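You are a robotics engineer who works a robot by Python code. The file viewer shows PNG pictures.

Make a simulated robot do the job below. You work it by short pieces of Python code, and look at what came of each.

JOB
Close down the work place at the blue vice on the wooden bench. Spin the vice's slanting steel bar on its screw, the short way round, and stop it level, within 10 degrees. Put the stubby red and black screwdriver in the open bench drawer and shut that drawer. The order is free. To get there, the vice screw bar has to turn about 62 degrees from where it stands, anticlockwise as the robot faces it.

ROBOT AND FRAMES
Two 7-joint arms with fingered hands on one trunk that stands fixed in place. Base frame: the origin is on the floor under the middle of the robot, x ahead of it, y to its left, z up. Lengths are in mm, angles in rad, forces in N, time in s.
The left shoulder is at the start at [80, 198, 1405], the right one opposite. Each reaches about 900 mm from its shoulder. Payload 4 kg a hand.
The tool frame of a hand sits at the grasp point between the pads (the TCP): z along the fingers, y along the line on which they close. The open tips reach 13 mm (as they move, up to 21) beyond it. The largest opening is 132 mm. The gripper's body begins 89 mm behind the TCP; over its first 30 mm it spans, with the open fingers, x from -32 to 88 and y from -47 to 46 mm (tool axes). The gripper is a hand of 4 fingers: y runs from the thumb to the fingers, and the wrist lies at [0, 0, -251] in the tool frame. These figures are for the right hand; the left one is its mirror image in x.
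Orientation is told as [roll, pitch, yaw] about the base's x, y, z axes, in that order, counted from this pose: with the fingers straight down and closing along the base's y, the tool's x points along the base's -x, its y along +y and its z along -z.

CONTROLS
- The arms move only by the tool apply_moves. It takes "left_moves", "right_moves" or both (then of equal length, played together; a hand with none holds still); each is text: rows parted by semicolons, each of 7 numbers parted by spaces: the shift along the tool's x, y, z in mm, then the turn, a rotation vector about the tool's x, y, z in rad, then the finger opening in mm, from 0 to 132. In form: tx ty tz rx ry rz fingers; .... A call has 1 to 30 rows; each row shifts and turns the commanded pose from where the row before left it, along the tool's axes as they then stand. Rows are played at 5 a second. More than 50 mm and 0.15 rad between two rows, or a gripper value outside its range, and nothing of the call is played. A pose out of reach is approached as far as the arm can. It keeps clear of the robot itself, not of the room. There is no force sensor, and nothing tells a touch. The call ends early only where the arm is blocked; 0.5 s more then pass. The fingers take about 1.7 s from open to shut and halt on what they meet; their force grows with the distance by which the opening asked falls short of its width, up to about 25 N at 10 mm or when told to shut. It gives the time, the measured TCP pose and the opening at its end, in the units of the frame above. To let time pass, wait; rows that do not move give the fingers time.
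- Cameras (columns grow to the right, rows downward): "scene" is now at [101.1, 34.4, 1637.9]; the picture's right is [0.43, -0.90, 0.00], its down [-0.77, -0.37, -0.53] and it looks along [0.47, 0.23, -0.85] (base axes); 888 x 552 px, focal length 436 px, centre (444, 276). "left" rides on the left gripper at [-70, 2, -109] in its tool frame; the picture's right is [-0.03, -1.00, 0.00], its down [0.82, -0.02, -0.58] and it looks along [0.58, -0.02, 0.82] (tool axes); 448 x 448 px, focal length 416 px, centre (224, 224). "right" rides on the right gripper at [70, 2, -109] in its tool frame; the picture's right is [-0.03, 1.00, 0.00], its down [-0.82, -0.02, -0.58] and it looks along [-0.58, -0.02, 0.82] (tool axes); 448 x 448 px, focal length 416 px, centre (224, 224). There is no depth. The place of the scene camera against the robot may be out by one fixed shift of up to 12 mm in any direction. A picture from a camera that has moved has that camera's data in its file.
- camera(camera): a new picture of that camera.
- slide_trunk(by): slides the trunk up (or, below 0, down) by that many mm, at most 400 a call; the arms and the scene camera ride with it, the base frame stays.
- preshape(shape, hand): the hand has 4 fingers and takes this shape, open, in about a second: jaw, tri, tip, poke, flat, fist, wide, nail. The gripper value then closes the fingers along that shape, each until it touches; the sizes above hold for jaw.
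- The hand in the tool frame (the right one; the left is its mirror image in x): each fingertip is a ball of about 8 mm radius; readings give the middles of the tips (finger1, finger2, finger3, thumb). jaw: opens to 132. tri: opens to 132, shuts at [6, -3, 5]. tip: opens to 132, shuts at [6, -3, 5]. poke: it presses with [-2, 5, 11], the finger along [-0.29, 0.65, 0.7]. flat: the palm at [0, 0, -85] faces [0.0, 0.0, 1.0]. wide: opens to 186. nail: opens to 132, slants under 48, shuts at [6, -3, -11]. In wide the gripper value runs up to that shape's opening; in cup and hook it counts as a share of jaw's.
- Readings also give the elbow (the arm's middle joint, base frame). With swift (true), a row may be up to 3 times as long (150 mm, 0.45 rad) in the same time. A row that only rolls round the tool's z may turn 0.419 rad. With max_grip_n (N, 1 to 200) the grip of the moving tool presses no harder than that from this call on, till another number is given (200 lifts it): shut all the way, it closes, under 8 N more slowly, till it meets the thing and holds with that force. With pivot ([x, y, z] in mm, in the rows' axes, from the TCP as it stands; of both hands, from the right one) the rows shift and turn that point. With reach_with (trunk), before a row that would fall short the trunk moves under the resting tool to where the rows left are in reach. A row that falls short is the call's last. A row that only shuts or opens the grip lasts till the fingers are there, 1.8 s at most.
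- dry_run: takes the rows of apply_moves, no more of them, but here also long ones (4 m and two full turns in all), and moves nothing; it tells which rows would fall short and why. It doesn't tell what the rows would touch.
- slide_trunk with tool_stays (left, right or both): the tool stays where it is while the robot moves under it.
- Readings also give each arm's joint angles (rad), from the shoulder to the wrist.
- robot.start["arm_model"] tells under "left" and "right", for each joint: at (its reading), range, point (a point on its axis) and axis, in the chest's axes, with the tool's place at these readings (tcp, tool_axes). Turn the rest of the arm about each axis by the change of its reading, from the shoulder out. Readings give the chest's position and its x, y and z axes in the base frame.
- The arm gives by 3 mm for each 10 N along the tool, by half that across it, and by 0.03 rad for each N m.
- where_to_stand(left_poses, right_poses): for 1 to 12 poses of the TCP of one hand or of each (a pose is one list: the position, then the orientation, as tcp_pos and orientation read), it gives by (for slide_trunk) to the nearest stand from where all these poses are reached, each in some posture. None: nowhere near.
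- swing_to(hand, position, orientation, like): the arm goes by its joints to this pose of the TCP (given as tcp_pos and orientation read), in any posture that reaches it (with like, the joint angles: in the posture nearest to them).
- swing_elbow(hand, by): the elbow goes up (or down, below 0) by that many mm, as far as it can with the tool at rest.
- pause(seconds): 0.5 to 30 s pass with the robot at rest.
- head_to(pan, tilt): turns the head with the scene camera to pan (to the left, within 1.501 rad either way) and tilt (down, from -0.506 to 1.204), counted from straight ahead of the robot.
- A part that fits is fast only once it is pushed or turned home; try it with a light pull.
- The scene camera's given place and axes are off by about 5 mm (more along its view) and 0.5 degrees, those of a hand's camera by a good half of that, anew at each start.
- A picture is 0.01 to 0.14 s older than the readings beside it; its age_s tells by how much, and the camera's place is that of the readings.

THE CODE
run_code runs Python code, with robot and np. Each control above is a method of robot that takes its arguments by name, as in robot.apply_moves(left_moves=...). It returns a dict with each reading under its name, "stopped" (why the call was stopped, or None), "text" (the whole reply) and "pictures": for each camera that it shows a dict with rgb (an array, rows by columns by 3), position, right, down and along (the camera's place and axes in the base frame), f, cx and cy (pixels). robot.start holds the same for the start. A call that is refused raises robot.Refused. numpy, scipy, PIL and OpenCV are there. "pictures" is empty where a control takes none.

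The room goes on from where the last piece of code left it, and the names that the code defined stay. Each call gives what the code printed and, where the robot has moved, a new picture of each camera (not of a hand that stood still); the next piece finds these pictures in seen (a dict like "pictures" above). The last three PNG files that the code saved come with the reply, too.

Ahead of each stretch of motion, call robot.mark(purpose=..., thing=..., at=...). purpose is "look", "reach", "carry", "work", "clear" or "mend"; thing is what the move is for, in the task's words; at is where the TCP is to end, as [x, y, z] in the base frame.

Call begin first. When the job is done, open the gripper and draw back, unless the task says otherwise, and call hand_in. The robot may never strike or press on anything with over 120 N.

Request:
begin()

```text
The code runs in /workdir/runs/start0.
time_s: 0.0
left_tcp_pos: [354.5, 485.8, 1055.2]
left_orientation: [0.001, 0.002, 0.001]
left_gripper_width: 131.9
left_shape: jaw
left_fingertips: [[-18.4, 73.9, 4.9], [18.0, 73.5, 5.4], [17.0, -73.8, 5.6], [-18.1, -74.3, 5.3]]
left_joint angles: [0.81, -0.328, 1.393, 0.997, 1.847, 2.861, 2.609]
left_elbow: [156.7, 275.9, 1195.4]
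right_tcp_pos: [354.3, -159.7, 1056.6]
right_orientation: [0.0, 0.0, -0.001]
right_gripper_width: 131.9
right_shape: jaw
right_fingertips: [[17.9, 74.3, 5.3], [-18.1, 74.5, 4.8], [-18.2, -73.9, 4.9], [17.9, -74.6, 5.1]]
right_joint angles: [-0.14, -0.972, 1.606, 1.426, 1.847, 2.861, 0.415]
right_elbow: [71.2, -198.3, 1197.6]
trunk travel left (down, up): [-814.0, 26.0]
chest position: [0.2, 0.9, 1404.2]
chest axes: [[1.0, 0.0, -0.0011], [0.0, 1.0, -0.0007], [0.0011, 0.0007, 1.0]]
head pan, tilt: [0.447, 1.016]
at 0 s; pictures: scene, right, left
```

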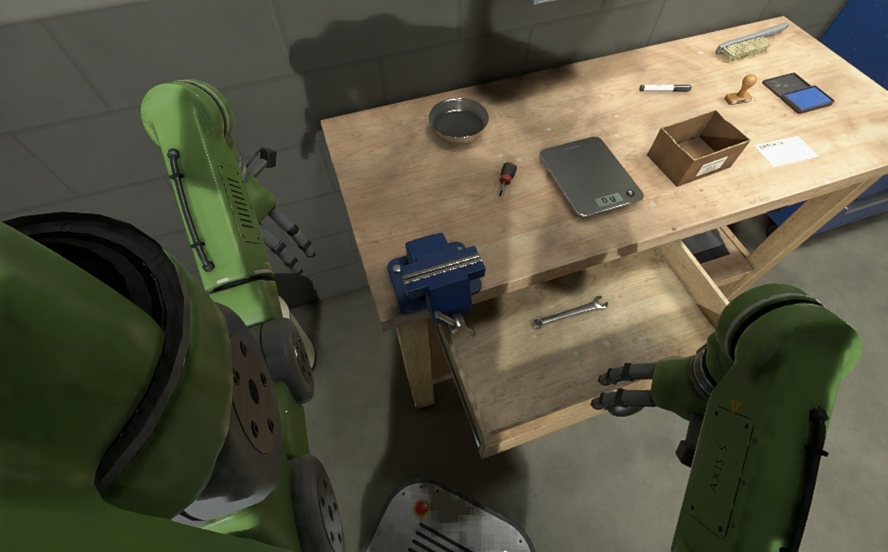

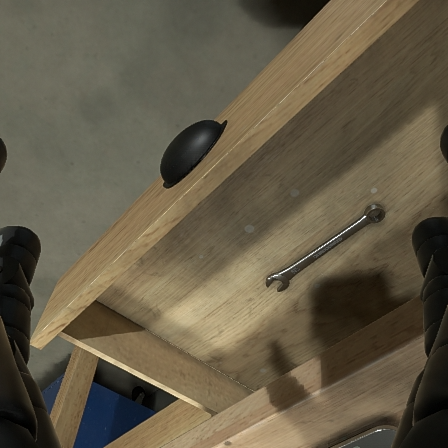

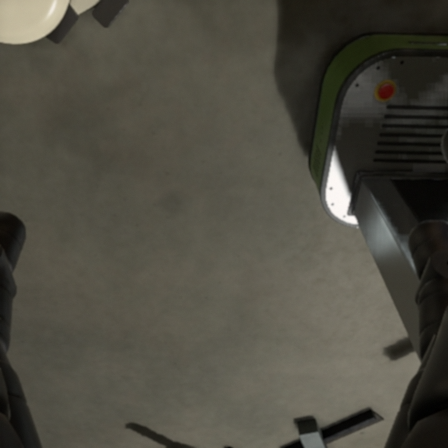

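```python
from PIL import Image
import json
S=robot.start
print(S.keys())
for k,p in S['pictures'].items():
    print(k,{a:b for a,b in p.items() if a!='rgb'})
print(S['arm_model'])
im=Image.fromarray(S['pictures']['scene']['rgb'])
im.save('s0.png')
im.crop((370,210,530,370)).resize((960,960),Image.BICUBIC).save('a.png')
im.crop((460,130,560,230)).resize((800,800),Image.BICUBIC).save('b.png')
im.resize((1776,1104),Image.BICUBIC).save('c.png')
```

```text
dict_keys(['stopped', 'text', 'time_s', 'left_tcp_pos', 'left_orientation', 'left_gripper_width', 'left_shape', 'left_fingertips', 'left_joint angles', 'left_elbow', 'right_tcp_pos', 'right_orientation', 'right_gripper_width', 'right_shape', 'right_fingertips', 'right_joint angles', 'right_elbow', 'trunk travel left (down, up)', 'chest position', 'chest axes', 'head pan, tilt', 'pictures', 'arm_model'])
scene {'position': array([ 101.1,   34.4, 1637.9]), 'right': array([ 4.324e-01, -9.017e-01,  2.000e-04]), 'down': array([-0.7665, -0.3677, -0.5265]), 'along': array([ 0.4748,  0.2275, -0.8502]), 'f': 435.6, 'cx': 444.0, 'cy': 276.0, 'age_s': 0.093}
right {'position': array([ 284.7, -156.5, 1164.7]), 'right': array([2.430e-02, 9.997e-01, 3.000e-04]), 'down': array([ 0.8163, -0.02  ,  0.5773]), 'along': array([ 0.5771, -0.0137, -0.8165]), 'f': 415.7, 'cx': 224.0, 'cy': 224.0, 'age_s': 0.103}
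left {'position': array([ 424.8,  485.7, 1165.4]), 'right': array([ 2.490e-02, -9.997e-01,  8.000e-04]), 'down': array([-0.8154, -0.0198,  0.5787]), 'along': array([-0.5785, -0.0152, -0.8156]), 'f': 415.7, 'cx': 224.0, 'cy': 224.0, 'age_s': 0.116}
{'left': {'at': [0.80913, -0.32812, 1.39225, 0.99623, 1.84691, 2.8599, 2.60857], 'range': [[-1.8675, 1.8675], [-1.15192, 2.16421], [-0.45379, 1.65806], [0.03491, 2.56563], [-2.86234, 2.86234], [-2.86234, 2.86234], [-3.00197, 3.00197]], 'point': [[78.4, 196.5, 100.4], [78.5, 196.5, 0.4], [41.3, 157.5, -158.7], [154.8, 276.4, -208.5], [225.9, 351.0, -194.2], [352.2, 483.5, -96.4], [352.2, 483.6, -166.4]], 'axis': [[-0.0011, -0.0007, 1.0], [0.7237, -0.6901, 0.0003], [0.7237, -0.6901, 0.0003], [0.7237, -0.6901, 0.0003], [-0.6085, -0.6384, -0.4713], [-0.7464, -0.4404, 0.499], [-0.0011, -0.0008, 1.0]], 'slides': [False, False, False, False, False, False, False], 'tcp': [352.4, 483.7, -347.8], 'tool_axes': [[-1.0, 0.0001, -0.0011], [0.0001, 1.0, 0.0008], [0.0011, 0.0008, -1.0]]}, 'right': {'at': [-0.1391, -0.97128, 1.60518, 1.42663, 1.84708, 2.86007, 0.41539], 'range': [[-1.8675, 1.8675], [-1.15192, 2.16421], [-0.45379, 1.65806], [0.03491, 2.56563], [-2.86234, 2.86234], [-2.86234, 2.86234], [-3.00197, 3.00197]], 'point': [[78.4, -198.6, 100.1], [78.5, -198.5, 0.1], [-58.7, -217.7, -94.8], [68.6, -199.8, -208.7], [170.7, -185.5, -194.4], [352.0, -160.2, -96.6], [352.1, -160.1, -166.6]], 'axis': [[0.0011, 0.0007, -1.0], [0.1386, -0.9903, -0.0006], [0.1386, -0.9903, -0.0006], [0.1386, -0.9903, -0.0006], [0.8734, 0.122, 0.4714], [0.793, 0.3498, -0.4988], [0.0013, 0.0009, -1.0]], 'slides': [False, False, False, False, False, False, False], 'tcp': [352.3, -160.0, -347.9], 'tool_axes': [[-1.0, 0.0002, -0.0013], [0.0002, 1.0, 0.0009], [0.0013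, 0.0009, -1.0]]}}
at 0 s; pictures: a.png, b.png, c.png
```

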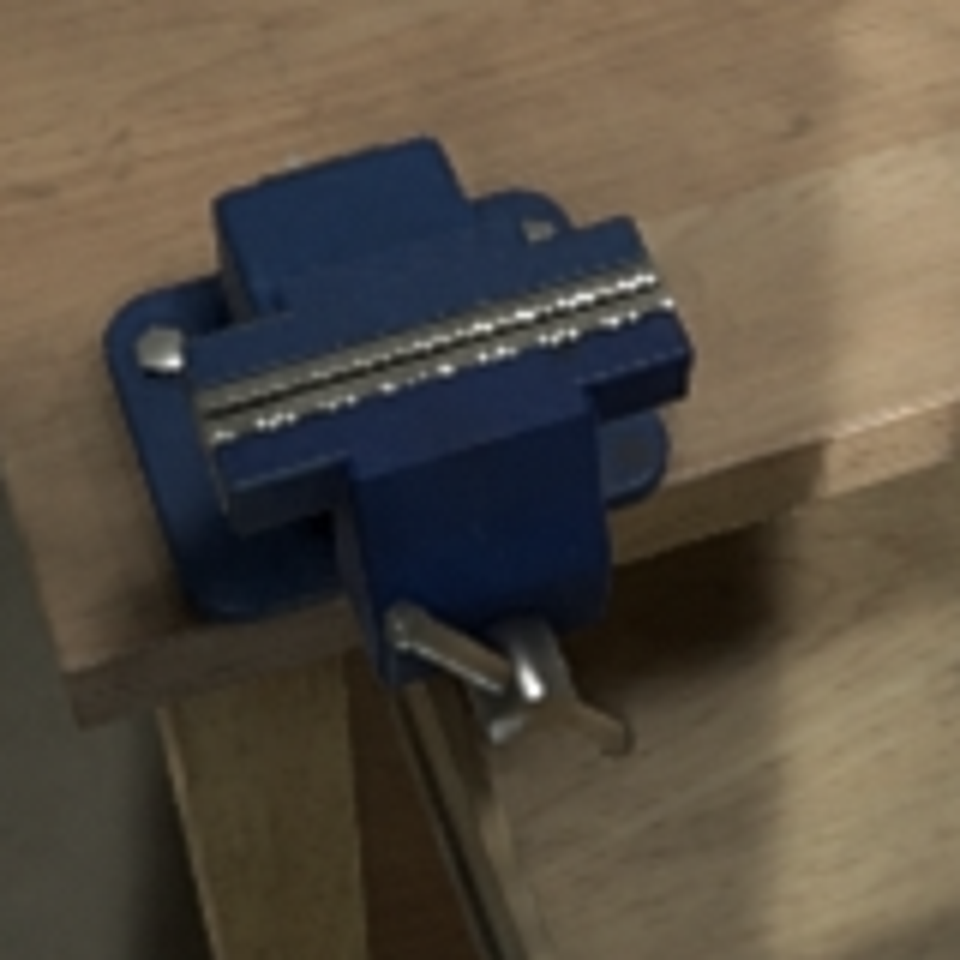

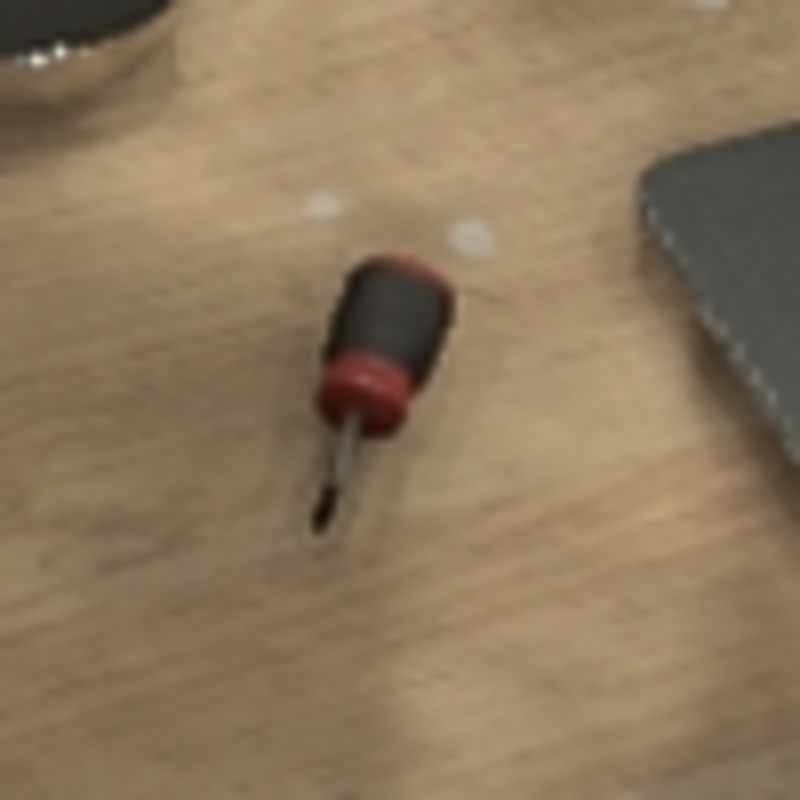

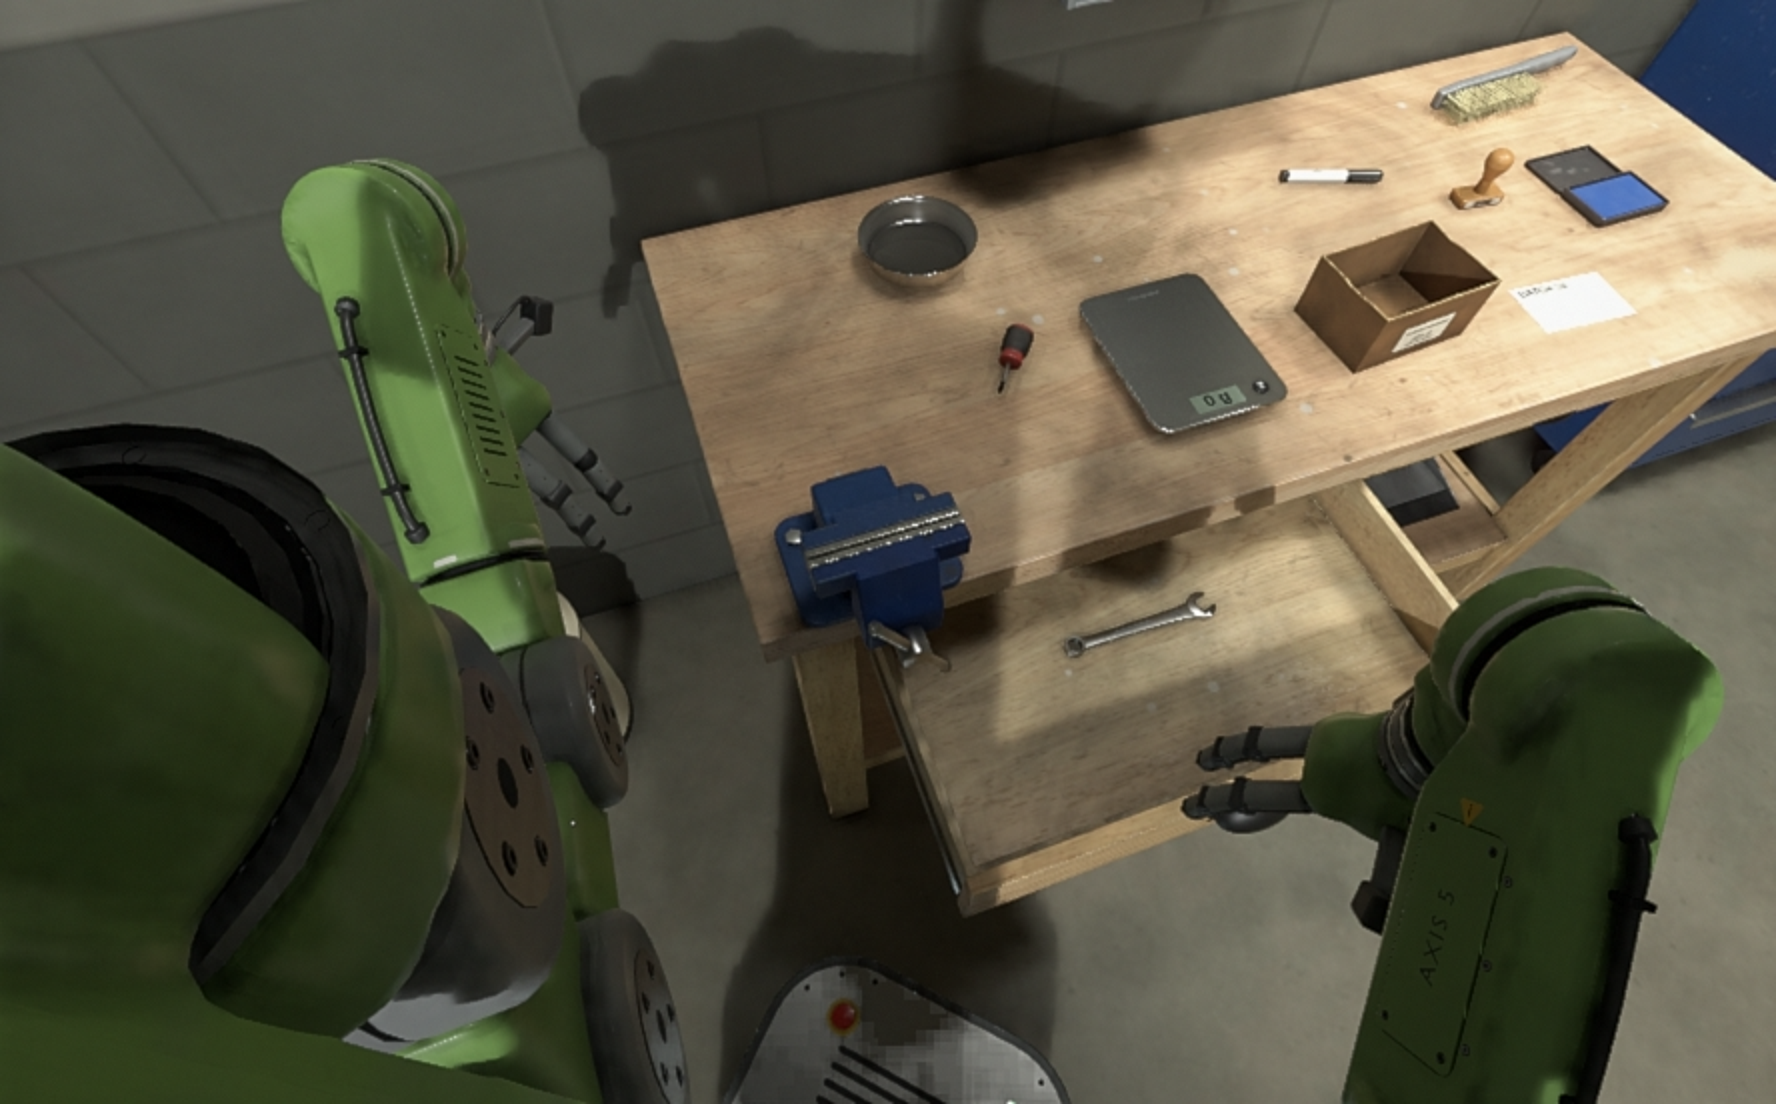

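```python
from scipy.spatial.transform import Rotation as Rot
def ray(p,u,v):
    d=np.array(p['along'])+np.array(p['right'])*(u-p['cx'])/p['f']+np.array(p['down'])*(v-p['cy'])/p['f']
    return np.array(p['position'],float),d/np.linalg.norm(d)
def onz(p,u,v,z):
    o,d=ray(p,u,v); return o+d*(z-o[2])/d[2]
def onplane(p,u,v,q,n):
    o,d=ray(p,u,v); return o+d*np.dot(np.array(q)-o,n)/np.dot(d,n)
def tri(*obs):
    A=np.zeros((3,3));b=np.zeros(3);rs=[]
    for p,u,v in obs:
        o,d=ray(p,u,v);M=np.eye(3)-np.outer(d,d);A+=M;b+=M@o;rs.append((o,M))
    x=np.linalg.solve(A,b)
    return x.round(1),[round(float(np.linalg.norm(M@(x-o))),1) for o,M in rs]
def proj(p,X):
    d=np.array(X,float)-p['position'];z=d@p['along']
    return np.array([p['cx']+p['f']*(d@p['right'])/z,p['cy']+p['f']*(d@p['down'])/z])
def crop(p,box,s,name,grid=True):
    from PIL import ImageDraw
    im=Image.fromarray(p['rgb']).crop(box).resize(((box[2]-box[0])*s,(box[3]-box[1])*s),Image.BICUBIC)
    if grid:
        d=ImageDraw.Draw(im)
        st=10 if s>=5 else 20
        for u in range((box[0]//st+1)*st,box[2],st):
            d.line([((u-box[0])*s,0),((u-box[0])*s,8)],fill=(255,255,0));d.text(((u-box[0])*s+2,8),str(u),fill=(255,255,0))
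        for v in range((box[1]//st+1)*st,box[3],st):
            d.line([(0,(v-box[1])*s),(8,(v-box[1])*s)],fill=(255,255,0));d.text((10,(v-box[1])*s-4),str(v),fill=(255,255,0))
    im.save(name);return im
P0=S['pictures'];sc=P0['scene'];rc=P0['right']
print('ring',tri((sc,537,323.5),(rc,375.5,213.5)))
print('open',tri((sc,601,303),(rc,277,283)))
print('spot',tri((sc,534,336.5),(rc,374,190)))
print('spot',tri((sc,606.5,343),(rc,249.5,229)))
crop(rc,(0,0,448,448),2,'a.png')
crop(sc,(420,220,780,470),4,'b.png')
```

```text
ring (array([586.5,  29.7, 723.7]), [1.5, 1.5])
open (array([705.9, -90. , 721.1]), [0.8, 0.8])
spot (array([556.7,  24.9, 715.2]), [1.6, 1.6])
spot (array([ 617.7, -130.2,  708. ]), [1.0, 1.0])
at 0 s; pictures: a.png, b.png
```

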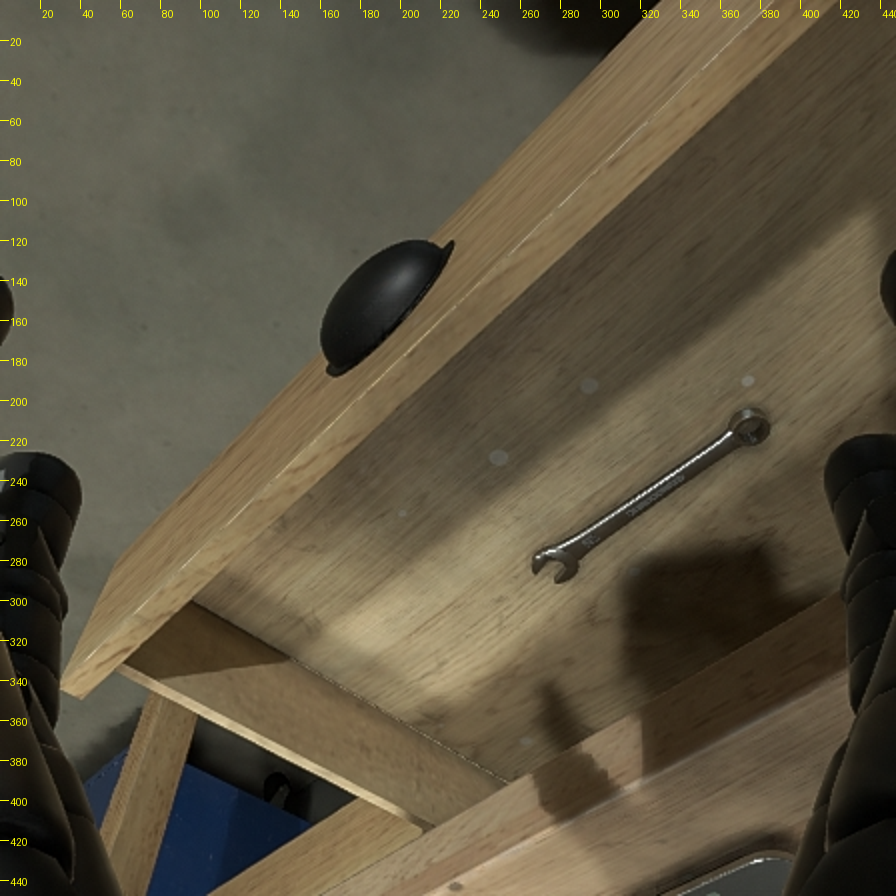

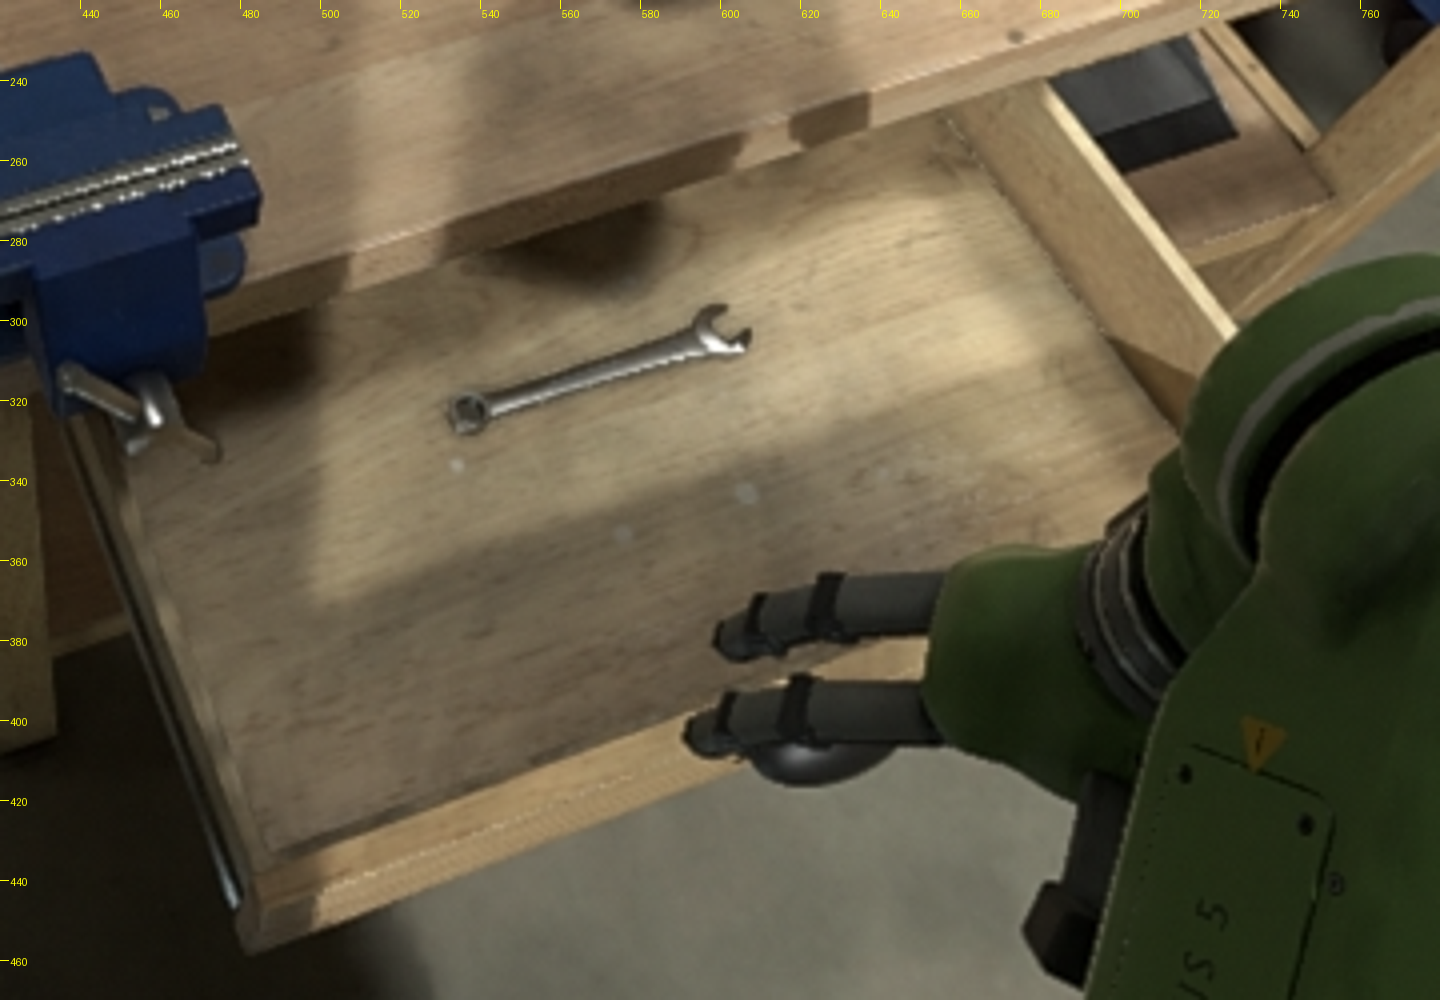

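```python
print('knot',tri((sc,673.8,229),(rc,227.7,443.3)))
print('spot',tri((sc,575.8,353.5),(rc,294.5,192.5)))
print('spot',tri((sc,640,338.5),(rc,201,256.7)))
for z in (840,850,860,870):
    print(z)
    A=onz(sc,383,323,z);B=onz(sc,887,165,z);C=onz(sc,321,120,z);D=onz(sc,783,16,z)
    print(A.round(),B.round(),C.round(),D.round(),np.degrees(np.arctan2(*(B-A)[[1,0]])),np.degrees(np.arctan2(*(C-A)[[1,0]])),np.degrees(np.arctan2(*(D-C)[[1,0]])))
    a=onz(rc,215,440,z);b=onz(rc,420,336,z);print('r',a.round(),b.round())
    print('s',onz(sc,510,283,z).round(),onz(sc,640,242,z).round())
crop(sc,(380,220,500,350),8,'a.png')
crop(rc,(180,280,448,448),4,'b.png')
```

```text
knot (array([ 856.8, -165.7,  874.4]), [0.6, 0.6])
spot (array([560.3, -73.8, 711. ]), [1.5, 1.5])
spot (array([ 663.4, -198. ,  707.9]), [0.4, 0.4])
840
[393. 311. 840.] [1338. -630.  840.] [857. 775. 840.] [1991. -345.  840.] -44.847473912286134 44.94911500207949 -44.651617661802206
r [ 914. -185.  840.] [682.  66. 840.]
s [592. 113. 840.] [ 820. -113.  840.]
850
[389. 307. 850.] [1323. -621.  850.] [848. 765. 850.] [1967. -340.  850.] -44.847473912286134 44.949115002079495 -44.6516176618022
r [ 894. -184.  850.] [670.  59. 850.]
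s [586. 112. 850.] [ 811. -111.  850.]
860
[385. 304. 860.] [1307. -613.  860.] [838. 756. 860.] [1943. -335.  860.] -44.847473912286134 44.94911500207949 -44.651617661802206
r [ 875. -183.  860.] [657.  52. 860.]
s [579. 111. 860.] [ 802. -109.  860.]
870
[382. 300. 870.] [1292. -605.  870.] [829. 747. 870.] [1920. -331.  870.] -44.847473912286134 44.94911500207948 -44.651617661802206
r [ 856. -183.  870.] [645.  45. 870.]
s [573. 110. 870.] [ 793. -108.  870.]
at 0 s; pictures: a.png, b.png
```

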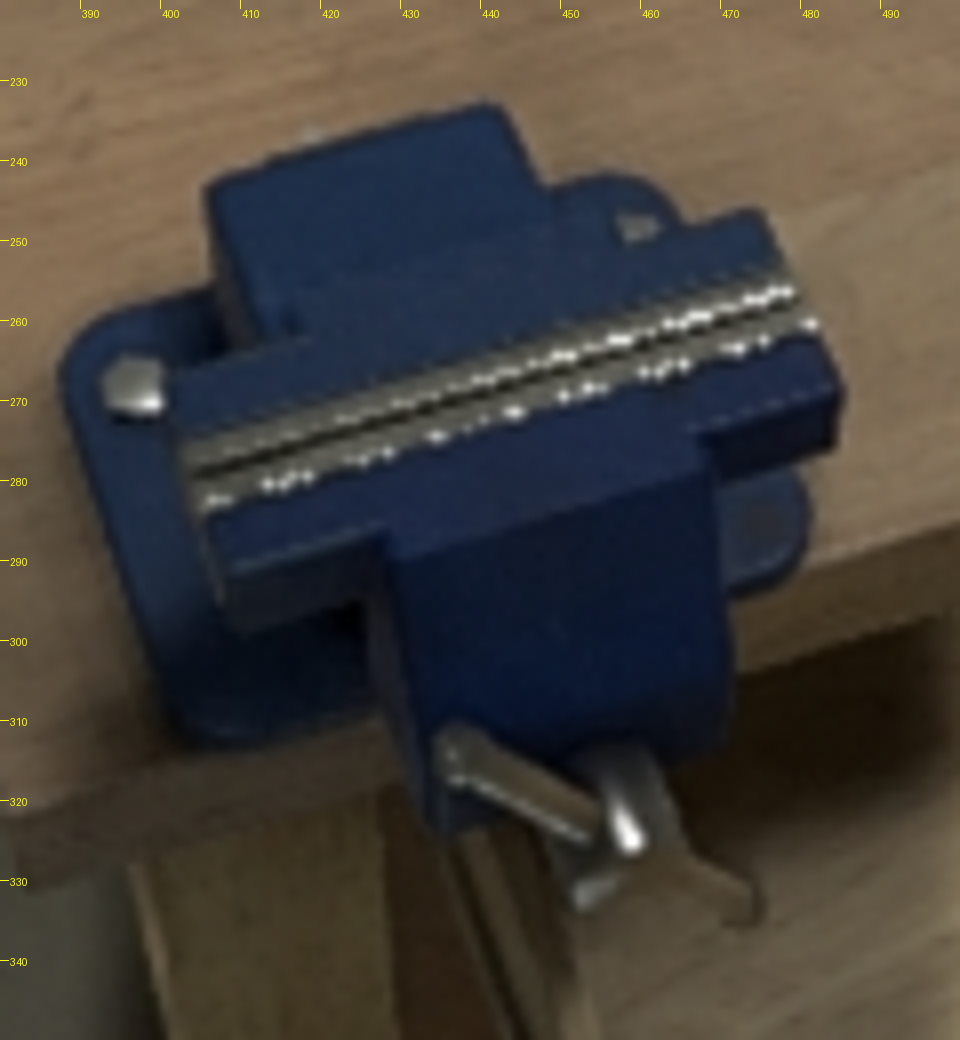

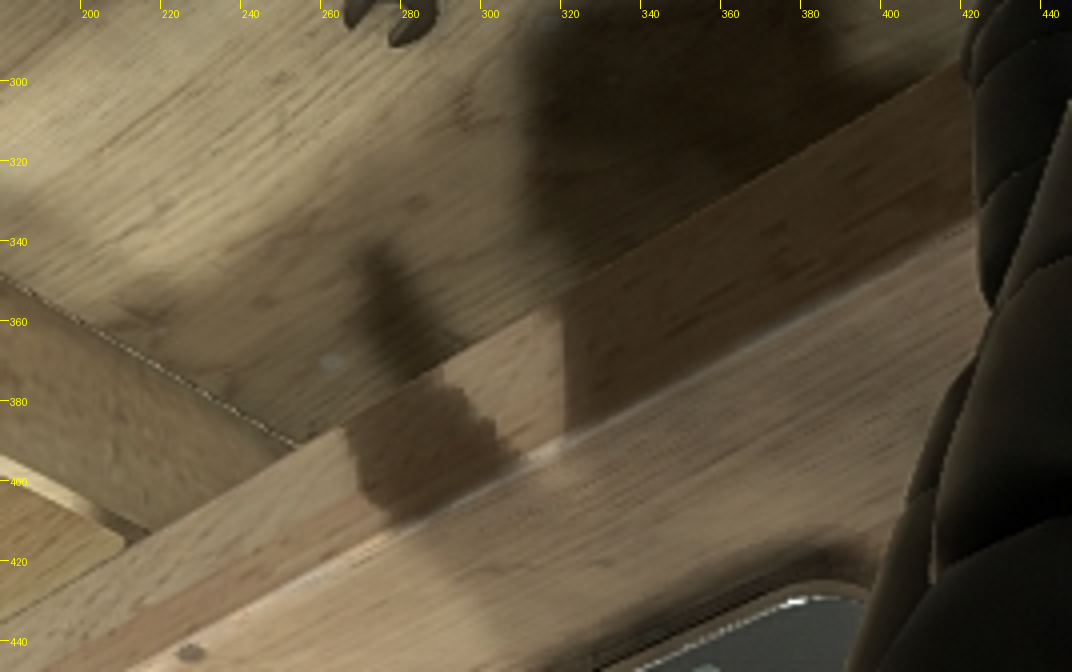

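```python
th=np.radians(45.1)
nb=np.array([np.cos(th),np.sin(th),0]);ea=np.array([np.sin(th),-np.cos(th),0]);ez=np.array([0,0,1.])
def B(X): X=np.array(X,float);return np.array([X@ea,X@nb,X[2]]).round(1)
def W(a,b,z): return a*ea+b*nb+z*ez
zt=872
print('bench corner',B(onz(sc,383,323,zt)),B(onz(sc,510,283,zt)),B(onz(rc,215,445,zt)),B(onz(rc,420,336,zt)))
print('bolts',B(onz(sc,396.5,268,zt+15)),B(onz(sc,460,248.5,zt+15)))
print('base',B(onz(sc,405,312,zt+5)),B(onz(sc,480,289,zt+5)))
for z in (940,960,980,1000):
    print(z,'jaw',B(onz(sc,404,279,z)),B(onz(sc,480,258,z)),'front',B(onz(sc,429,290,z)),B(onz(sc,468,278,z)))
print('sd',[ (onz(sc,u,v,z).round(),B(onz(sc,u,v,z))) for u,v,z in [(510,164,888),(505,180,886),(500,196,880)]])
print('bowl',B(onz(sc,459,119,915)),'scale',B(onz(sc,541,155,885)),B(onz(sc,582,216,885)))
for z in (800,810,820,830):
    print(z,'drawer front top outer',B(onz(sc,482,448,z)),B(onz(sc,590,406,z)),B(onz(rc,30,344,z)),B(onz(rc,380,0,z)),'inner',B(onz(rc,41,349,z)),B(onz(rc,418,0,z)))
```

```text
bench corner [ 58.4 481.2 872. ] [327.4 481.9 872. ] [741.9 481.1 872. ] [424.4 484.8 872. ]
bolts [117.1 584.7 887. ] [257.1 587.1 887. ]
base [105.1 487.3 877. ] [262.8 486.6 877. ]
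940 jaw [118.6 521.9 940. ] [270.9 518.5 940. ] front [155.3 483.7 940. ] [232.6 483.9 940. ]
960 jaw [116.6 509.7 960. ] [264.5 506.4 960. ] front [152.2 472.6 960. ] [227.3 472.8 960. ]
980 jaw [114.5 497.5 980. ] [258.1 494.3 980. ] front [149.1 461.4 980. ] [222.  461.7 980. ]
1000 jaw [ 112.5  485.3 1000. ] [ 251.7  482.2 1000. ] front [ 146.   450.3 1000. ] [ 216.7  450.5 1000. ]
sd [(array([875., 229., 888.]), array([458. , 779.6, 888. ])), (array([822., 221., 886.]), array([426.5, 737.1, 886. ])), (array([776., 215., 880.]), array([398.4, 699.9, 880. ]))]
bowl [387.  942.6 915. ] scale [544.  785.3 885. ] [544.5 580.8 885. ]
800 drawer front top outer [163.  215.1 800. ] [386.  216.6 800. ] [823.1 214.3 800. ] [260.7 208.8 800. ] inner [822.4 230.4 800. ] [240.3 230.3 800. ]
810 drawer front top outer [161.6 213.7 810. ] [382.  215.2 810. ] [809.1 210.9 810. ] [262.1 205.6 810. ] inner [808.4 226.6 810. ] [242.3 226.4 810. ]
820 drawer front top outer [160.3 212.2 820. ] [377.9 213.7 820. ] [795.1 207.5 820. ] [263.5 202.3 820. ] inner [794.4 222.7 820. ] [244.3 222.6 820. ]
830 drawer front top outer [158.9 210.8 830. ] [373.9 212.3 830. ] [781.1 204.1 830. ] [264.9 199.  830. ] inner [780.4 218.9 830. ] [246.2 218.7 830. ]
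at 0 s; pictures: none, as the robot has not moved
```

```python
R0=np.diag([-1.,1,-1])
def Rm(o): return Rot.from_euler('xyz',o).as_matrix()@R0
def Om(R): return Rot.from_matrix(R@R0).as_euler('xyz')
crop(sc,(480,145,540,205),14,'a.png')
for pit in (0,-0.2,-0.3,-0.4,-0.5,-0.6,-0.7,-0.8):
    r=robot.where_to_stand(left_poses=[[850,225,890,0,pit,0.14]])
    print(pit,r['text'])
for z in (890,900,910,920,930):
    print(z,'hub',B(onz(sc,458,327,z)))
```

```text
0 by: None
-0.2 by: None
-0.3 by: None
-0.4 by: None
-0.5 by: None
-0.6 by: None
-0.7 by: -300.0
-0.8 by: -300.0
890 hub [189.1 417.  890. ]
900 hub [187.2 412.7 900. ]
910 hub [185.3 408.4 910. ]
920 hub [183.4 404.1 920. ]
930 hub [181.5 399.9 930. ]
at 0 s; pictures: scene, a.png
```

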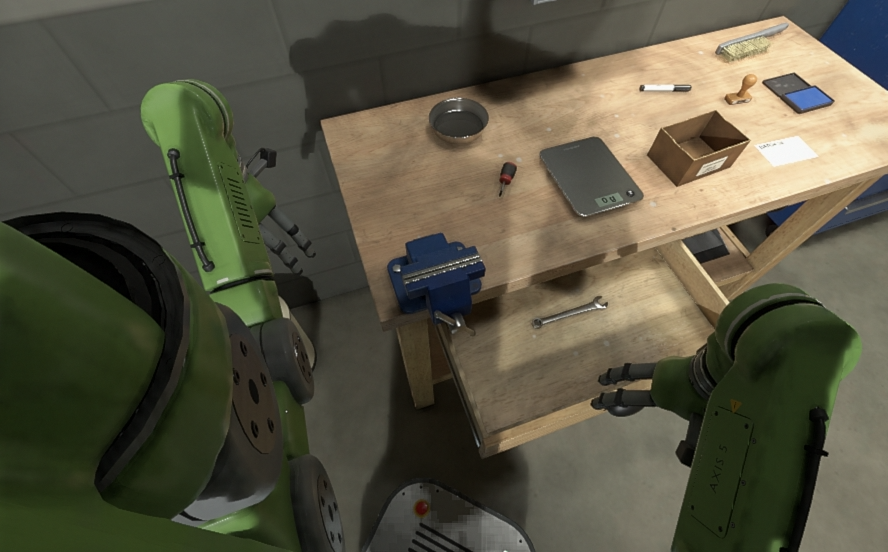

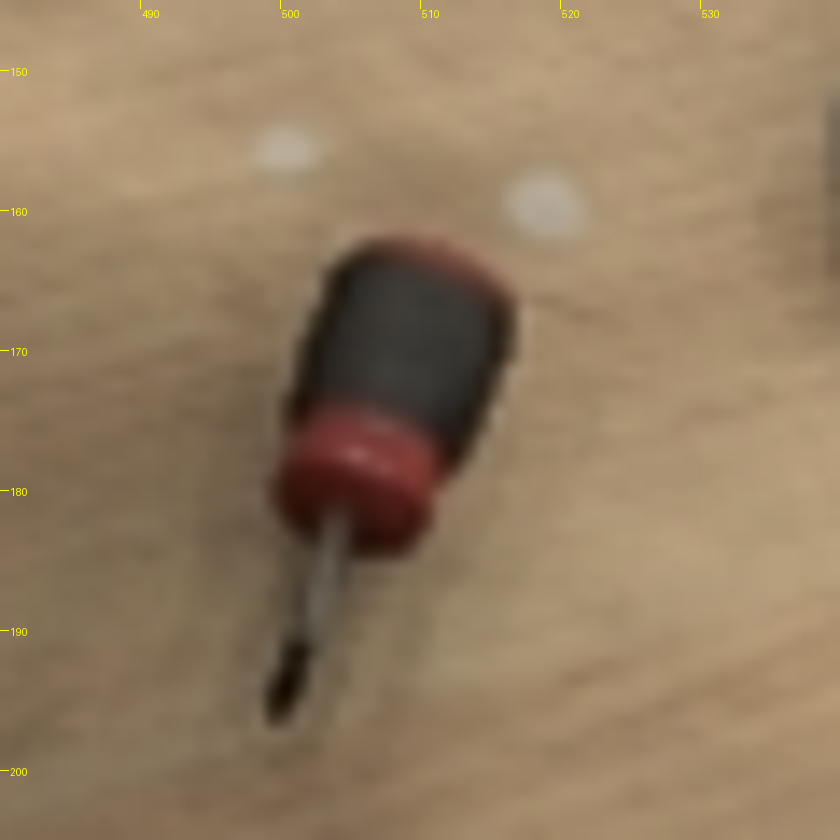

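```python
from scipy.optimize import least_squares
AM=S['arm_model']
def fk(side,q,chest_z=1404.2,pts=False):
    m=AM[side];R=np.eye(3);t=np.zeros(3);P=[]
    for i in range(7):
        p=np.array(m['point'][i]);ax=np.array(m['axis'][i]);ax=ax/np.linalg.norm(ax)
        P.append(R@p+t)
        Ri=Rot.from_rotvec(ax*(q[i]-m['at'][i])).as_matrix()
        t=R@(p-Ri@p)+t;R=R@Ri
    off=np.array([0.2+1.5,0.9+1,chest_z])
    X=R@np.array(m['tcp'])+t+off;RR=R@np.array(m['tool_axes']).T
    if pts:return X,RR,np.array(P)+off
    return X,RR
def ik(side,X,R,q0,cz=1404.2,w=0.5):
    rg=np.array(AM[side]['range']);q0=np.clip(q0,rg[:,0]+1e-3,rg[:,1]-1e-3)
    def f(q):
        x,r=fk(side,q,cz);return np.r_[x-X,200*Rot.from_matrix(r@R.T).as_rotvec(),w*(q-q0)]
    s=least_squares(f,q0,bounds=(rg[:,0],rg[:,1]))
    return s.x,np.linalg.norm(s.fun[:6])
qL=np.array(S['left_joint angles']);qR=np.array(S['right_joint angles'])
print(fk('left',qL,pts=True))
sdc=onz(sc,507.5,172.5,888);print(sdc)
for dz in (-100,-150,-200,-250,-300,-350):
    out=[]
    for pit in (-0.5,-0.6,-0.7,-0.8,-0.9,-1.0):
        q,e=ik('left',sdc,Rm([0,pit,0.14]),qL,1404.2+dz);out.append(round(e,1))
    print(dz,out)
for dz,pit in((-250,-0.75),(-200,-0.85),(-300,-0.7)):
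    q,e=ik('left',sdc,Rm([0,pit,0.14]),qL,1404.2+dz);print(q.round(2),e);print(fk('left',q,1404.2+dz,True)[2].round())
```

```text
(array([ 354.18680069,  485.8283997 , 1057.00627746]), array([[-0.99999531, -0.00170772,  0.00277308],
       [-0.00170552,  0.99999825,  0.00111322],
       [-0.00277506,  0.00110838, -0.99999646]]), array([[  80.1       ,  198.4       , 1504.6       ],
       [  80.2000609 ,  198.39999133, 1404.60000006],
       [  43.04726708,  159.38131732, 1245.49354831],
       [ 156.47360982,  278.4113356 , 1195.83652945],
       [ 227.49237026,  353.05612626, 1210.30549249],
       [ 353.56616734,  485.5497603 , 1308.40551607],
       [ 353.68322254,  485.67157999, 1238.40564851]]))
[845.70856035 224.10109359 888.        ]
-100 [np.float64(253.3), np.float64(259.9), np.float64(267.4), np.float64(275.8), np.float64(254.2), np.float64(259.3)]
-150 [np.float64(230.7), np.float64(237.1), np.float64(244.5), np.float64(252.8), np.float64(262.0), np.float64(271.8)]
-200 [np.float64(210.3), np.float64(216.5), np.float64(223.7), np.float64(231.9), np.float64(240.9), np.float64(250.8)]
-250 [np.float64(192.5), np.float64(198.3), np.float64(205.1), np.float64(213.1), np.float64(221.9), np.float64(231.6)]
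-300 [np.float64(177.3), np.float64(182.5), np.float64(188.9), np.float64(196.5), np.float64(205.0), np.float64(214.5)]
-350 [np.float64(164.8), np.float64(169.4), np.float64(175.2), np.float64(182.2), np.float64(190.4), np.float64(199.4)]
[ 0.06  1.1  -0.21  1.49  1.82  2.86  3.  ] 208.9846496969736
[[  80.  198. 1255.]
 [  80.  198. 1155.]
 [ 230.  208. 1079.]
 [ 383.  217. 1002.]
 [ 476.  223. 1049.]
 [ 618.  231. 1200.]
 [ 640.  234. 1133.]]
[ 0.07  1.03 -0.21  1.54  1.85  2.86  3.  ] 236.31665112493084
[[  80.  198. 1305.]
 [  80.  198. 1205.]
 [ 224.  209. 1119.]
 [ 371.  219. 1031.]
 [ 465.  226. 1075.]
 [ 611.  236. 1223.]
 [ 632.  237. 1156.]]
[ 0.05  1.17 -0.21  1.46  1.8   2.86  3.  ] 188.91978864908685
[[  80.  198. 1205.]
 [  80.  198. 1105.]
 [ 235.  207. 1040.]
 [ 393.  215.  974.]
 [ 484.  220. 1023.]
 [ 621.  227. 1180.]
 [ 645.  231. 1114.]]
at 0 s; pictures: none, as the robot has not moved
```

```python
np.set_printoptions(suppress=True,linewidth=160)
rng=np.random.default_rng(0)
def rotm(ax,a):
    K=np.array([[0,-ax[2],ax[1]],[ax[2],0,-ax[0]],[-ax[1],ax[0],0]]);return np.eye(3)+np.sin(a)*K+(1-np.cos(a))*K@K
MM={s:dict(p=np.array(AM[s]['point']),ax=np.array([np.array(a)/np.linalg.norm(a) for a in AM[s]['axis']]),at=np.array(AM[s]['at']),tcp=np.array(AM[s]['tcp']),T=np.array(AM[s]['tool_axes']).T,rg=np.array(AM[s]['range'])) for s in AM}
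def fk(side,q,cz=1404.2,pts=False):
    m=MM[side];R=np.eye(3);t=np.zeros(3);P=[];A=[]
    for i in range(7):
        p=m['p'][i];P.append(R@p+t);A.append(R@m['ax'][i])
        Ri=rotm(m['ax'][i],q[i]-m['at'][i]);t=R@(p-Ri@p)+t;R=R@Ri
    off=np.array([1.7,1.5,cz]);X=R@m['tcp']+t+off;RR=R@m['T']
    if pts:return X,RR,np.array(P)+off,np.array(A)
    return X,RR
def ik(side,X,R,q0,cz=1404.2,it=60):
    rg=MM[side]['rg'];q=np.clip(np.array(q0,float),rg[:,0],rg[:,1])
    for k in range(it):
        x,r,P,A=fk(side,q,cz,True)
        e=np.r_[X-x,200*Rot.from_matrix(R@r.T).as_rotvec()]
        if np.linalg.norm(e)<0.2:break
        J=np.vstack([np.cross(A,x-P).T,200*A.T])
        free=np.ones(7,bool)
        for _ in range(3):
            Jf=J*free;dq=Jf.T@np.linalg.solve(Jf@Jf.T+100*np.eye(6),e)
            bad=((q<=rg[:,0]+1e-6)&(dq<0))|((q>=rg[:,1]-1e-6)&(dq>0))
            if not (bad&free).any():break
            free&=~bad
        dq*=min(1,0.3/max(1e-9,np.abs(dq).max()));q=np.clip(q+dq,rg[:,0],rg[:,1])
    return q,np.linalg.norm(e)
def iks(side,X,R,cz,n=20):
    rg=MM[side]['rg'];o=[]
    for k in range(n):
        q,e=ik(side,X,R,rng.uniform(rg[:,0],rg[:,1]),cz);o.append((e,q))
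    o.sort(key=lambda a:a[0]);return o
for dz in (-150,-200,-250,-300):
  for pit in (-0.6,-0.7,-0.8,-0.9):
    o=iks('left',sdc,Rm([0,pit,0.14]),1404.2+dz,14)
    print(dz,pit,[(round(e,1),q.round(2)) for e,q in o[:3]])
```

```text
-150 -0.6 [(np.float64(0.1), array([ 0.01,  1.31, -0.33,  0.53,  2.76,  1.07, -1.7 ])), (np.float64(0.1), array([ 0.01,  1.19,  0.01,  0.26,  0.18, -1.01,  2.01])), (np.float64(0.2), array([ 0.01,  1.18,  0.01,  0.27,  2.77,  1.02, -1.67]))]
-150 -0.7 [(np.float64(0.0), array([ 0.01,  0.95,  0.43,  0.05,  0.1 , -0.86,  1.99])), (np.float64(0.0), array([ 0.01,  1.14, -0.33,  0.84,  0.2 , -1.12,  2.04])), (np.float64(0.0), array([ 0.01,  0.97,  0.02,  0.65,  2.74,  1.1 , -1.7 ]))]
-150 -0.8 [(np.float64(0.0), array([ 0.  ,  0.98, -0.23,  0.95,  0.16, -1.05,  2.03])), (np.float64(0.0), array([ 0.  ,  0.73,  0.5 ,  0.31,  0.09, -0.88,  2.  ])), (np.float64(0.0), array([ 0.  ,  1.03, -0.33,  0.99,  0.16, -1.05,  2.03]))]
-150 -0.9 [(np.float64(0.0), array([-0.  ,  0.63,  0.47,  0.5 ,  0.04, -0.82,  2.01])), (np.float64(0.0), array([-0.  ,  0.96, -0.35,  1.09,  0.1 , -0.94,  2.02])), (np.float64(0.0), array([-0.  ,  0.65,  0.73,  0.04, -0.06, -0.62,  2.01]))]
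-200 -0.6 [(np.float64(0.0), array([ 0.01,  1.12, -0.01,  0.6 ,  0.29, -1.31,  2.08])), (np.float64(0.0), array([ 0.01,  1.12,  0.33,  0.07,  0.2 , -1.08,  2.03])), (np.float64(0.0), array([ 0.01,  1.34, -0.43,  0.8 ,  0.28, -1.31,  2.08]))]
-200 -0.7 [(np.float64(0.0), array([ 0.01,  0.87,  0.34,  0.51,  2.71,  1.21, -1.75])), (np.float64(0.0), array([ 0.01,  0.86,  0.36,  0.49,  0.23, -1.2 ,  2.06])), (np.float64(0.0), array([ 0.01,  0.87,  0.32,  0.53,  2.71,  1.21, -1.75]))]
-200 -0.8 [(np.float64(0.0), array([ 0.  ,  0.72,  0.48,  0.54,  2.72,  1.1 , -1.7 ])), (np.float64(0.0), array([ 0.  ,  0.74,  0.77,  0.04,  2.77,  0.88, -1.6 ])), (np.float64(0.0), array([ 0.  ,  1.11, -0.44,  1.16,  0.22, -1.22,  2.06]))]
-200 -0.9 [(np.float64(0.0), array([-0.  ,  0.6 ,  0.57,  0.56,  0.11, -0.98,  2.02])), (np.float64(0.0), array([-0.  ,  0.64,  0.41,  0.72,  0.13, -1.03,  2.03])), (np.float64(0.0), array([-0.  ,  0.58,  0.78,  0.26,  2.75,  0.85, -1.58]))]
-250 -0.6 [(np.float64(0.0), array([ 0.01,  1.15, -0.02,  0.7 ,  0.35, -1.48,  2.13])), (np.float64(0.0), array([ 0.01,  1.07,  0.42,  0.19,  2.7 ,  1.28, -1.78])), (np.float64(0.0), array([ 0.01,  1.06,  0.4 ,  0.23,  2.7 ,  1.3 , -1.79]))]
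-250 -0.7 [(np.float64(0.0), array([ 0.01,  0.92,  0.27,  0.68,  2.65,  1.39, -1.83])), (np.float64(0.0), array([ 0.01,  1.24, -0.42,  1.1 ,  0.32, -1.45,  2.12])), (np.float64(0.0), array([ 0.01,  1.12, -0.21,  1.01,  0.33, -1.46,  2.13]))]
-250 -0.8 [(np.float64(0.0), array([ 0.  ,  1.16, -0.45,  1.25,  0.28, -1.37,  2.1 ])), (np.float64(0.0), array([ 0.  ,  0.98, -0.11,  1.09,  2.64,  1.38, -1.82])), (np.float64(0.1), array([ 0.  ,  1.04, -0.23,  1.16,  2.64,  1.38, -1.82]))]
-250 -0.9 [(np.float64(0.0), array([-0.  ,  0.61,  0.99,  0.05,  2.75,  0.88, -1.59])), (np.float64(0.0), array([-0.  ,  0.61,  0.99,  0.03,  2.75,  0.87, -1.59])), (np.float64(0.0), array([-0.  ,  0.96, -0.25,  1.26,  2.66,  1.28, -1.78]))]
-300 -0.6 [(np.float64(0.0), array([ 0.01,  1.35, -0.29,  0.89,  0.41, -1.61,  2.18])), (np.float64(0.0), array([ 0.01,  1.38, -0.34,  0.91,  0.4 , -1.61,  2.17])), (np.float64(0.0), array([ 0.01,  1.21, -0.01,  0.73,  0.4 , -1.6 ,  2.17]))]
-300 -0.7 [(np.float64(0.0), array([ 0.01,  1.1 , -0.02,  0.94,  0.38, -1.58,  2.16])), (np.float64(0.0), array([ 0.01,  0.91,  0.58,  0.37,  0.3 , -1.39,  2.11])), (np.float64(0.0), array([ 0.01,  0.95,  0.75,  0.04,  0.24, -1.23,  2.06]))]
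-300 -0.8 [(np.float64(0.0), array([ 0.  ,  1.15, -0.32,  1.24,  0.34, -1.51,  2.14])), (np.float64(0.0), array([ 0.  ,  0.79,  0.92,  0.03,  0.18, -1.12,  2.04])), (np.float64(0.1), array([ 0.  ,  0.76,  0.85,  0.21,  0.21, -1.2 ,  2.06]))]
-300 -0.9 [(np.float64(0.0), array([-0.  ,  0.65,  1.05,  0.04,  0.12, -0.99,  2.02])), (np.float64(0.0), array([-0.  ,  1.14, -0.45,  1.4 ,  0.28, -1.41,  2.11])), (np.float64(0.0), array([-0.  ,  0.63,  0.99,  0.16,  2.72,  1.05, -1.67]))]
at 0 s; pictures: none, as the robot has not moved
```

```python
def Rbar(phi,tilt=0):
    # phi: direction of tool x in the bar plane, deg, counted anticlockwise from 'right' as the robot faces it
    x=np.cos(np.radians(phi))*ea+np.sin(np.radians(phi))*ez
    z=nb.copy();y=np.cross(z,x);R=np.c_[x,y,z]
    return R@rotm(np.array([1.,0,0]),tilt)
hub=W(186,409,910)
for dz in (0,-100,-250):
  for phi in (118,180,-62,0):
    o=iks('right',hub,Rbar(phi),1404.2+dz,12)
    print(dz,phi,[(float(round(e,1)),q.round(2)) for e,q in o[:4]])
for phi in (118,-62):
    ps=[list(hub-60*nb)+list(Om(Rbar(phi))),list(hub)+list(Om(Rbar(phi))),list(hub)+list(Om(Rbar(phi+62)))]
    print(phi,robot.where_to_stand(right_poses=ps)['text'])
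```

```text
0 118 [(0.0, array([-0.83, -0.54,  1.05,  0.38, -0.14,  0.8 ,  0.82])), (0.2, array([-0.83, -0.04, -0.27,  1.47, -0.02,  0.48,  0.86])), (2.0, array([-0.84, -0.04, -0.27,  1.47, -2.86, -0.48, -2.08])), (17.5, array([-0.73, -0.09, -0.21,  1.5 ,  2.86, -0.42, -1.59]))]
0 180 [(0.0, array([-0.83, -0.51,  1.24,  0.03, -2.83, -0.95, -2.93])), (0.0, array([-0.83,  0.05, -0.45,  1.55, -0.02,  0.49, -0.22])), (0.1, array([-0.83, -0.15, -0.06,  1.36, -0.02,  0.48, -0.21])), (0.1, array([-0.83, -0.05, -0.26,  1.46, -0.02,  0.48, -0.22]))]
0 -62 [(0.0, array([-0.83, -0.44,  0.62,  0.86, -0.07,  0.61, -2.29])), (0.0, array([-0.83, -0.03, -0.3 ,  1.48, -0.02,  0.48, -2.28])), (0.0, array([-0.83, -0.16, -0.04,  1.35, -0.02,  0.49, -2.28])), (0.0, array([-0.83, -0.03, -0.29,  1.48, -0.02,  0.48, -2.28]))]
0 0 [(0.1, array([-0.83, -0.4 ,  0.52,  0.95, -0.06,  0.58,  2.92])), (0.1, array([-0.83, -0.51,  1.24,  0.03, -2.83, -0.95,  0.21])), (2.0, array([-0.84, -0.1 , -0.15,  1.41, -2.86, -0.48, -0.02])), (2.0, array([-0.84, -0.14, -0.08,  1.37, -2.86, -0.49, -0.02]))]
-100 118 [(0.1, array([-0.83, -0.18, -0.21,  1.88,  0.48,  0.1 ,  0.56])), (0.2, array([-0.83, -0.18, -0.2 ,  1.88,  0.44,  0.1 ,  0.59])), (0.2, array([-0.83, -0.15, -0.27,  1.91,  0.47,  0.1 ,  0.56])), (0.2, array([-0.83, -0.17, -0.22,  1.89, -2.62, -0.1 , -2.53]))]
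-100 180 [(0.1, array([-0.83, -0.8 ,  1.08,  0.99,  0.05,  0.36, -0.23])), (0.1, array([-0.83, -0.48,  0.38,  1.54,  0.27,  0.15, -0.34])), (0.1, array([-0.83, -0.18, -0.21,  1.88, -2.62, -0.1 ,  2.67])), (0.2, array([-0.83, -0.18, -0.21,  1.88, -2.62, -0.1 ,  2.67]))]
-100 -62 [(0.2, array([-0.83, -0.32,  0.06,  1.74,  0.43,  0.11, -2.54])), (0.2, array([-0.83, -0.18, -0.22,  1.89,  0.44,  0.1 , -2.55])), (0.2, array([-0.83, -0.2 , -0.16,  1.86,  0.48,  0.1 , -2.59])), (0.2, array([-0.83, -0.22, -0.13,  1.84, -2.62, -0.1 ,  0.61]))]
-100 0 [(0.2, array([-0.83, -0.18, -0.21,  1.88, -2.62, -0.1 , -0.47])), (0.2, array([-0.83, -0.18, -0.21,  1.88,  0.48,  0.1 ,  2.61])), (0.2, array([-0.83, -0.18, -0.21,  1.88,  0.48,  0.1 ,  2.61])), (0.2, array([-0.83, -0.18, -0.21,  1.88, -2.61, -0.1 , -0.48]))]
-250 118 [(0.0, array([-0.83, -0.55,  0.51,  1.95, -0.02, -0.4 ,  1.3 ])), (0.1, array([-0.83, -0.7 ,  0.75,  1.8 , -0.06, -0.33,  1.3 ])), (0.1, array([-0.83, -0.56,  0.53,  1.94, -0.03, -0.39,  1.3 ])), (0.2, array([-0.83, -0.88,  1.05,  1.59,  2.86,  0.23, -1.9 ]))]
-250 180 [(0.2, array([-0.83, -1.15,  1.48,  1.27,  2.07,  0.06, -2.09])), (0.3, array([-0.83, -1.15,  1.48,  1.27,  2.05,  0.06, -2.08])), (0.7, array([-0.83, -0.81,  0.94,  1.67,  2.86,  0.27, -3.  ])), (3.9, array([-0.8 , -1.15,  1.48,  1.27,  0.02, -0.03, -0.01]))]
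-250 -62 [(0.2, array([-0.83, -1.15,  1.48,  1.27,  2.06,  0.06,  2.14])), (1.9, array([-0.84, -0.4 ,  0.25,  2.11,  2.86,  0.45,  1.12])), (2.0, array([-0.84, -0.04, -0.45,  2.47,  2.86,  0.48,  1.11])), (4.3, array([-0.8 , -1.15,  1.48,  1.26, -2.86,  0.02,  0.79]))]
-250 0 [(0.1, array([-0.83, -1.1 ,  1.4 ,  1.33, -0.61, -0.08, -2.49])), (0.2, array([-0.83, -1.15,  1.48,  1.27, -1.07, -0.06, -2.05])), (0.2, array([-0.83, -1.15,  1.48,  1.27, -1.07, -0.06, -2.05])), (2.0, array([-0.84, -0.32,  0.1 ,  2.19,  2.86,  0.47,  0.03]))]
118 by: -100.0
-62 by: -100.0
at 0 s; pictures: scene
```

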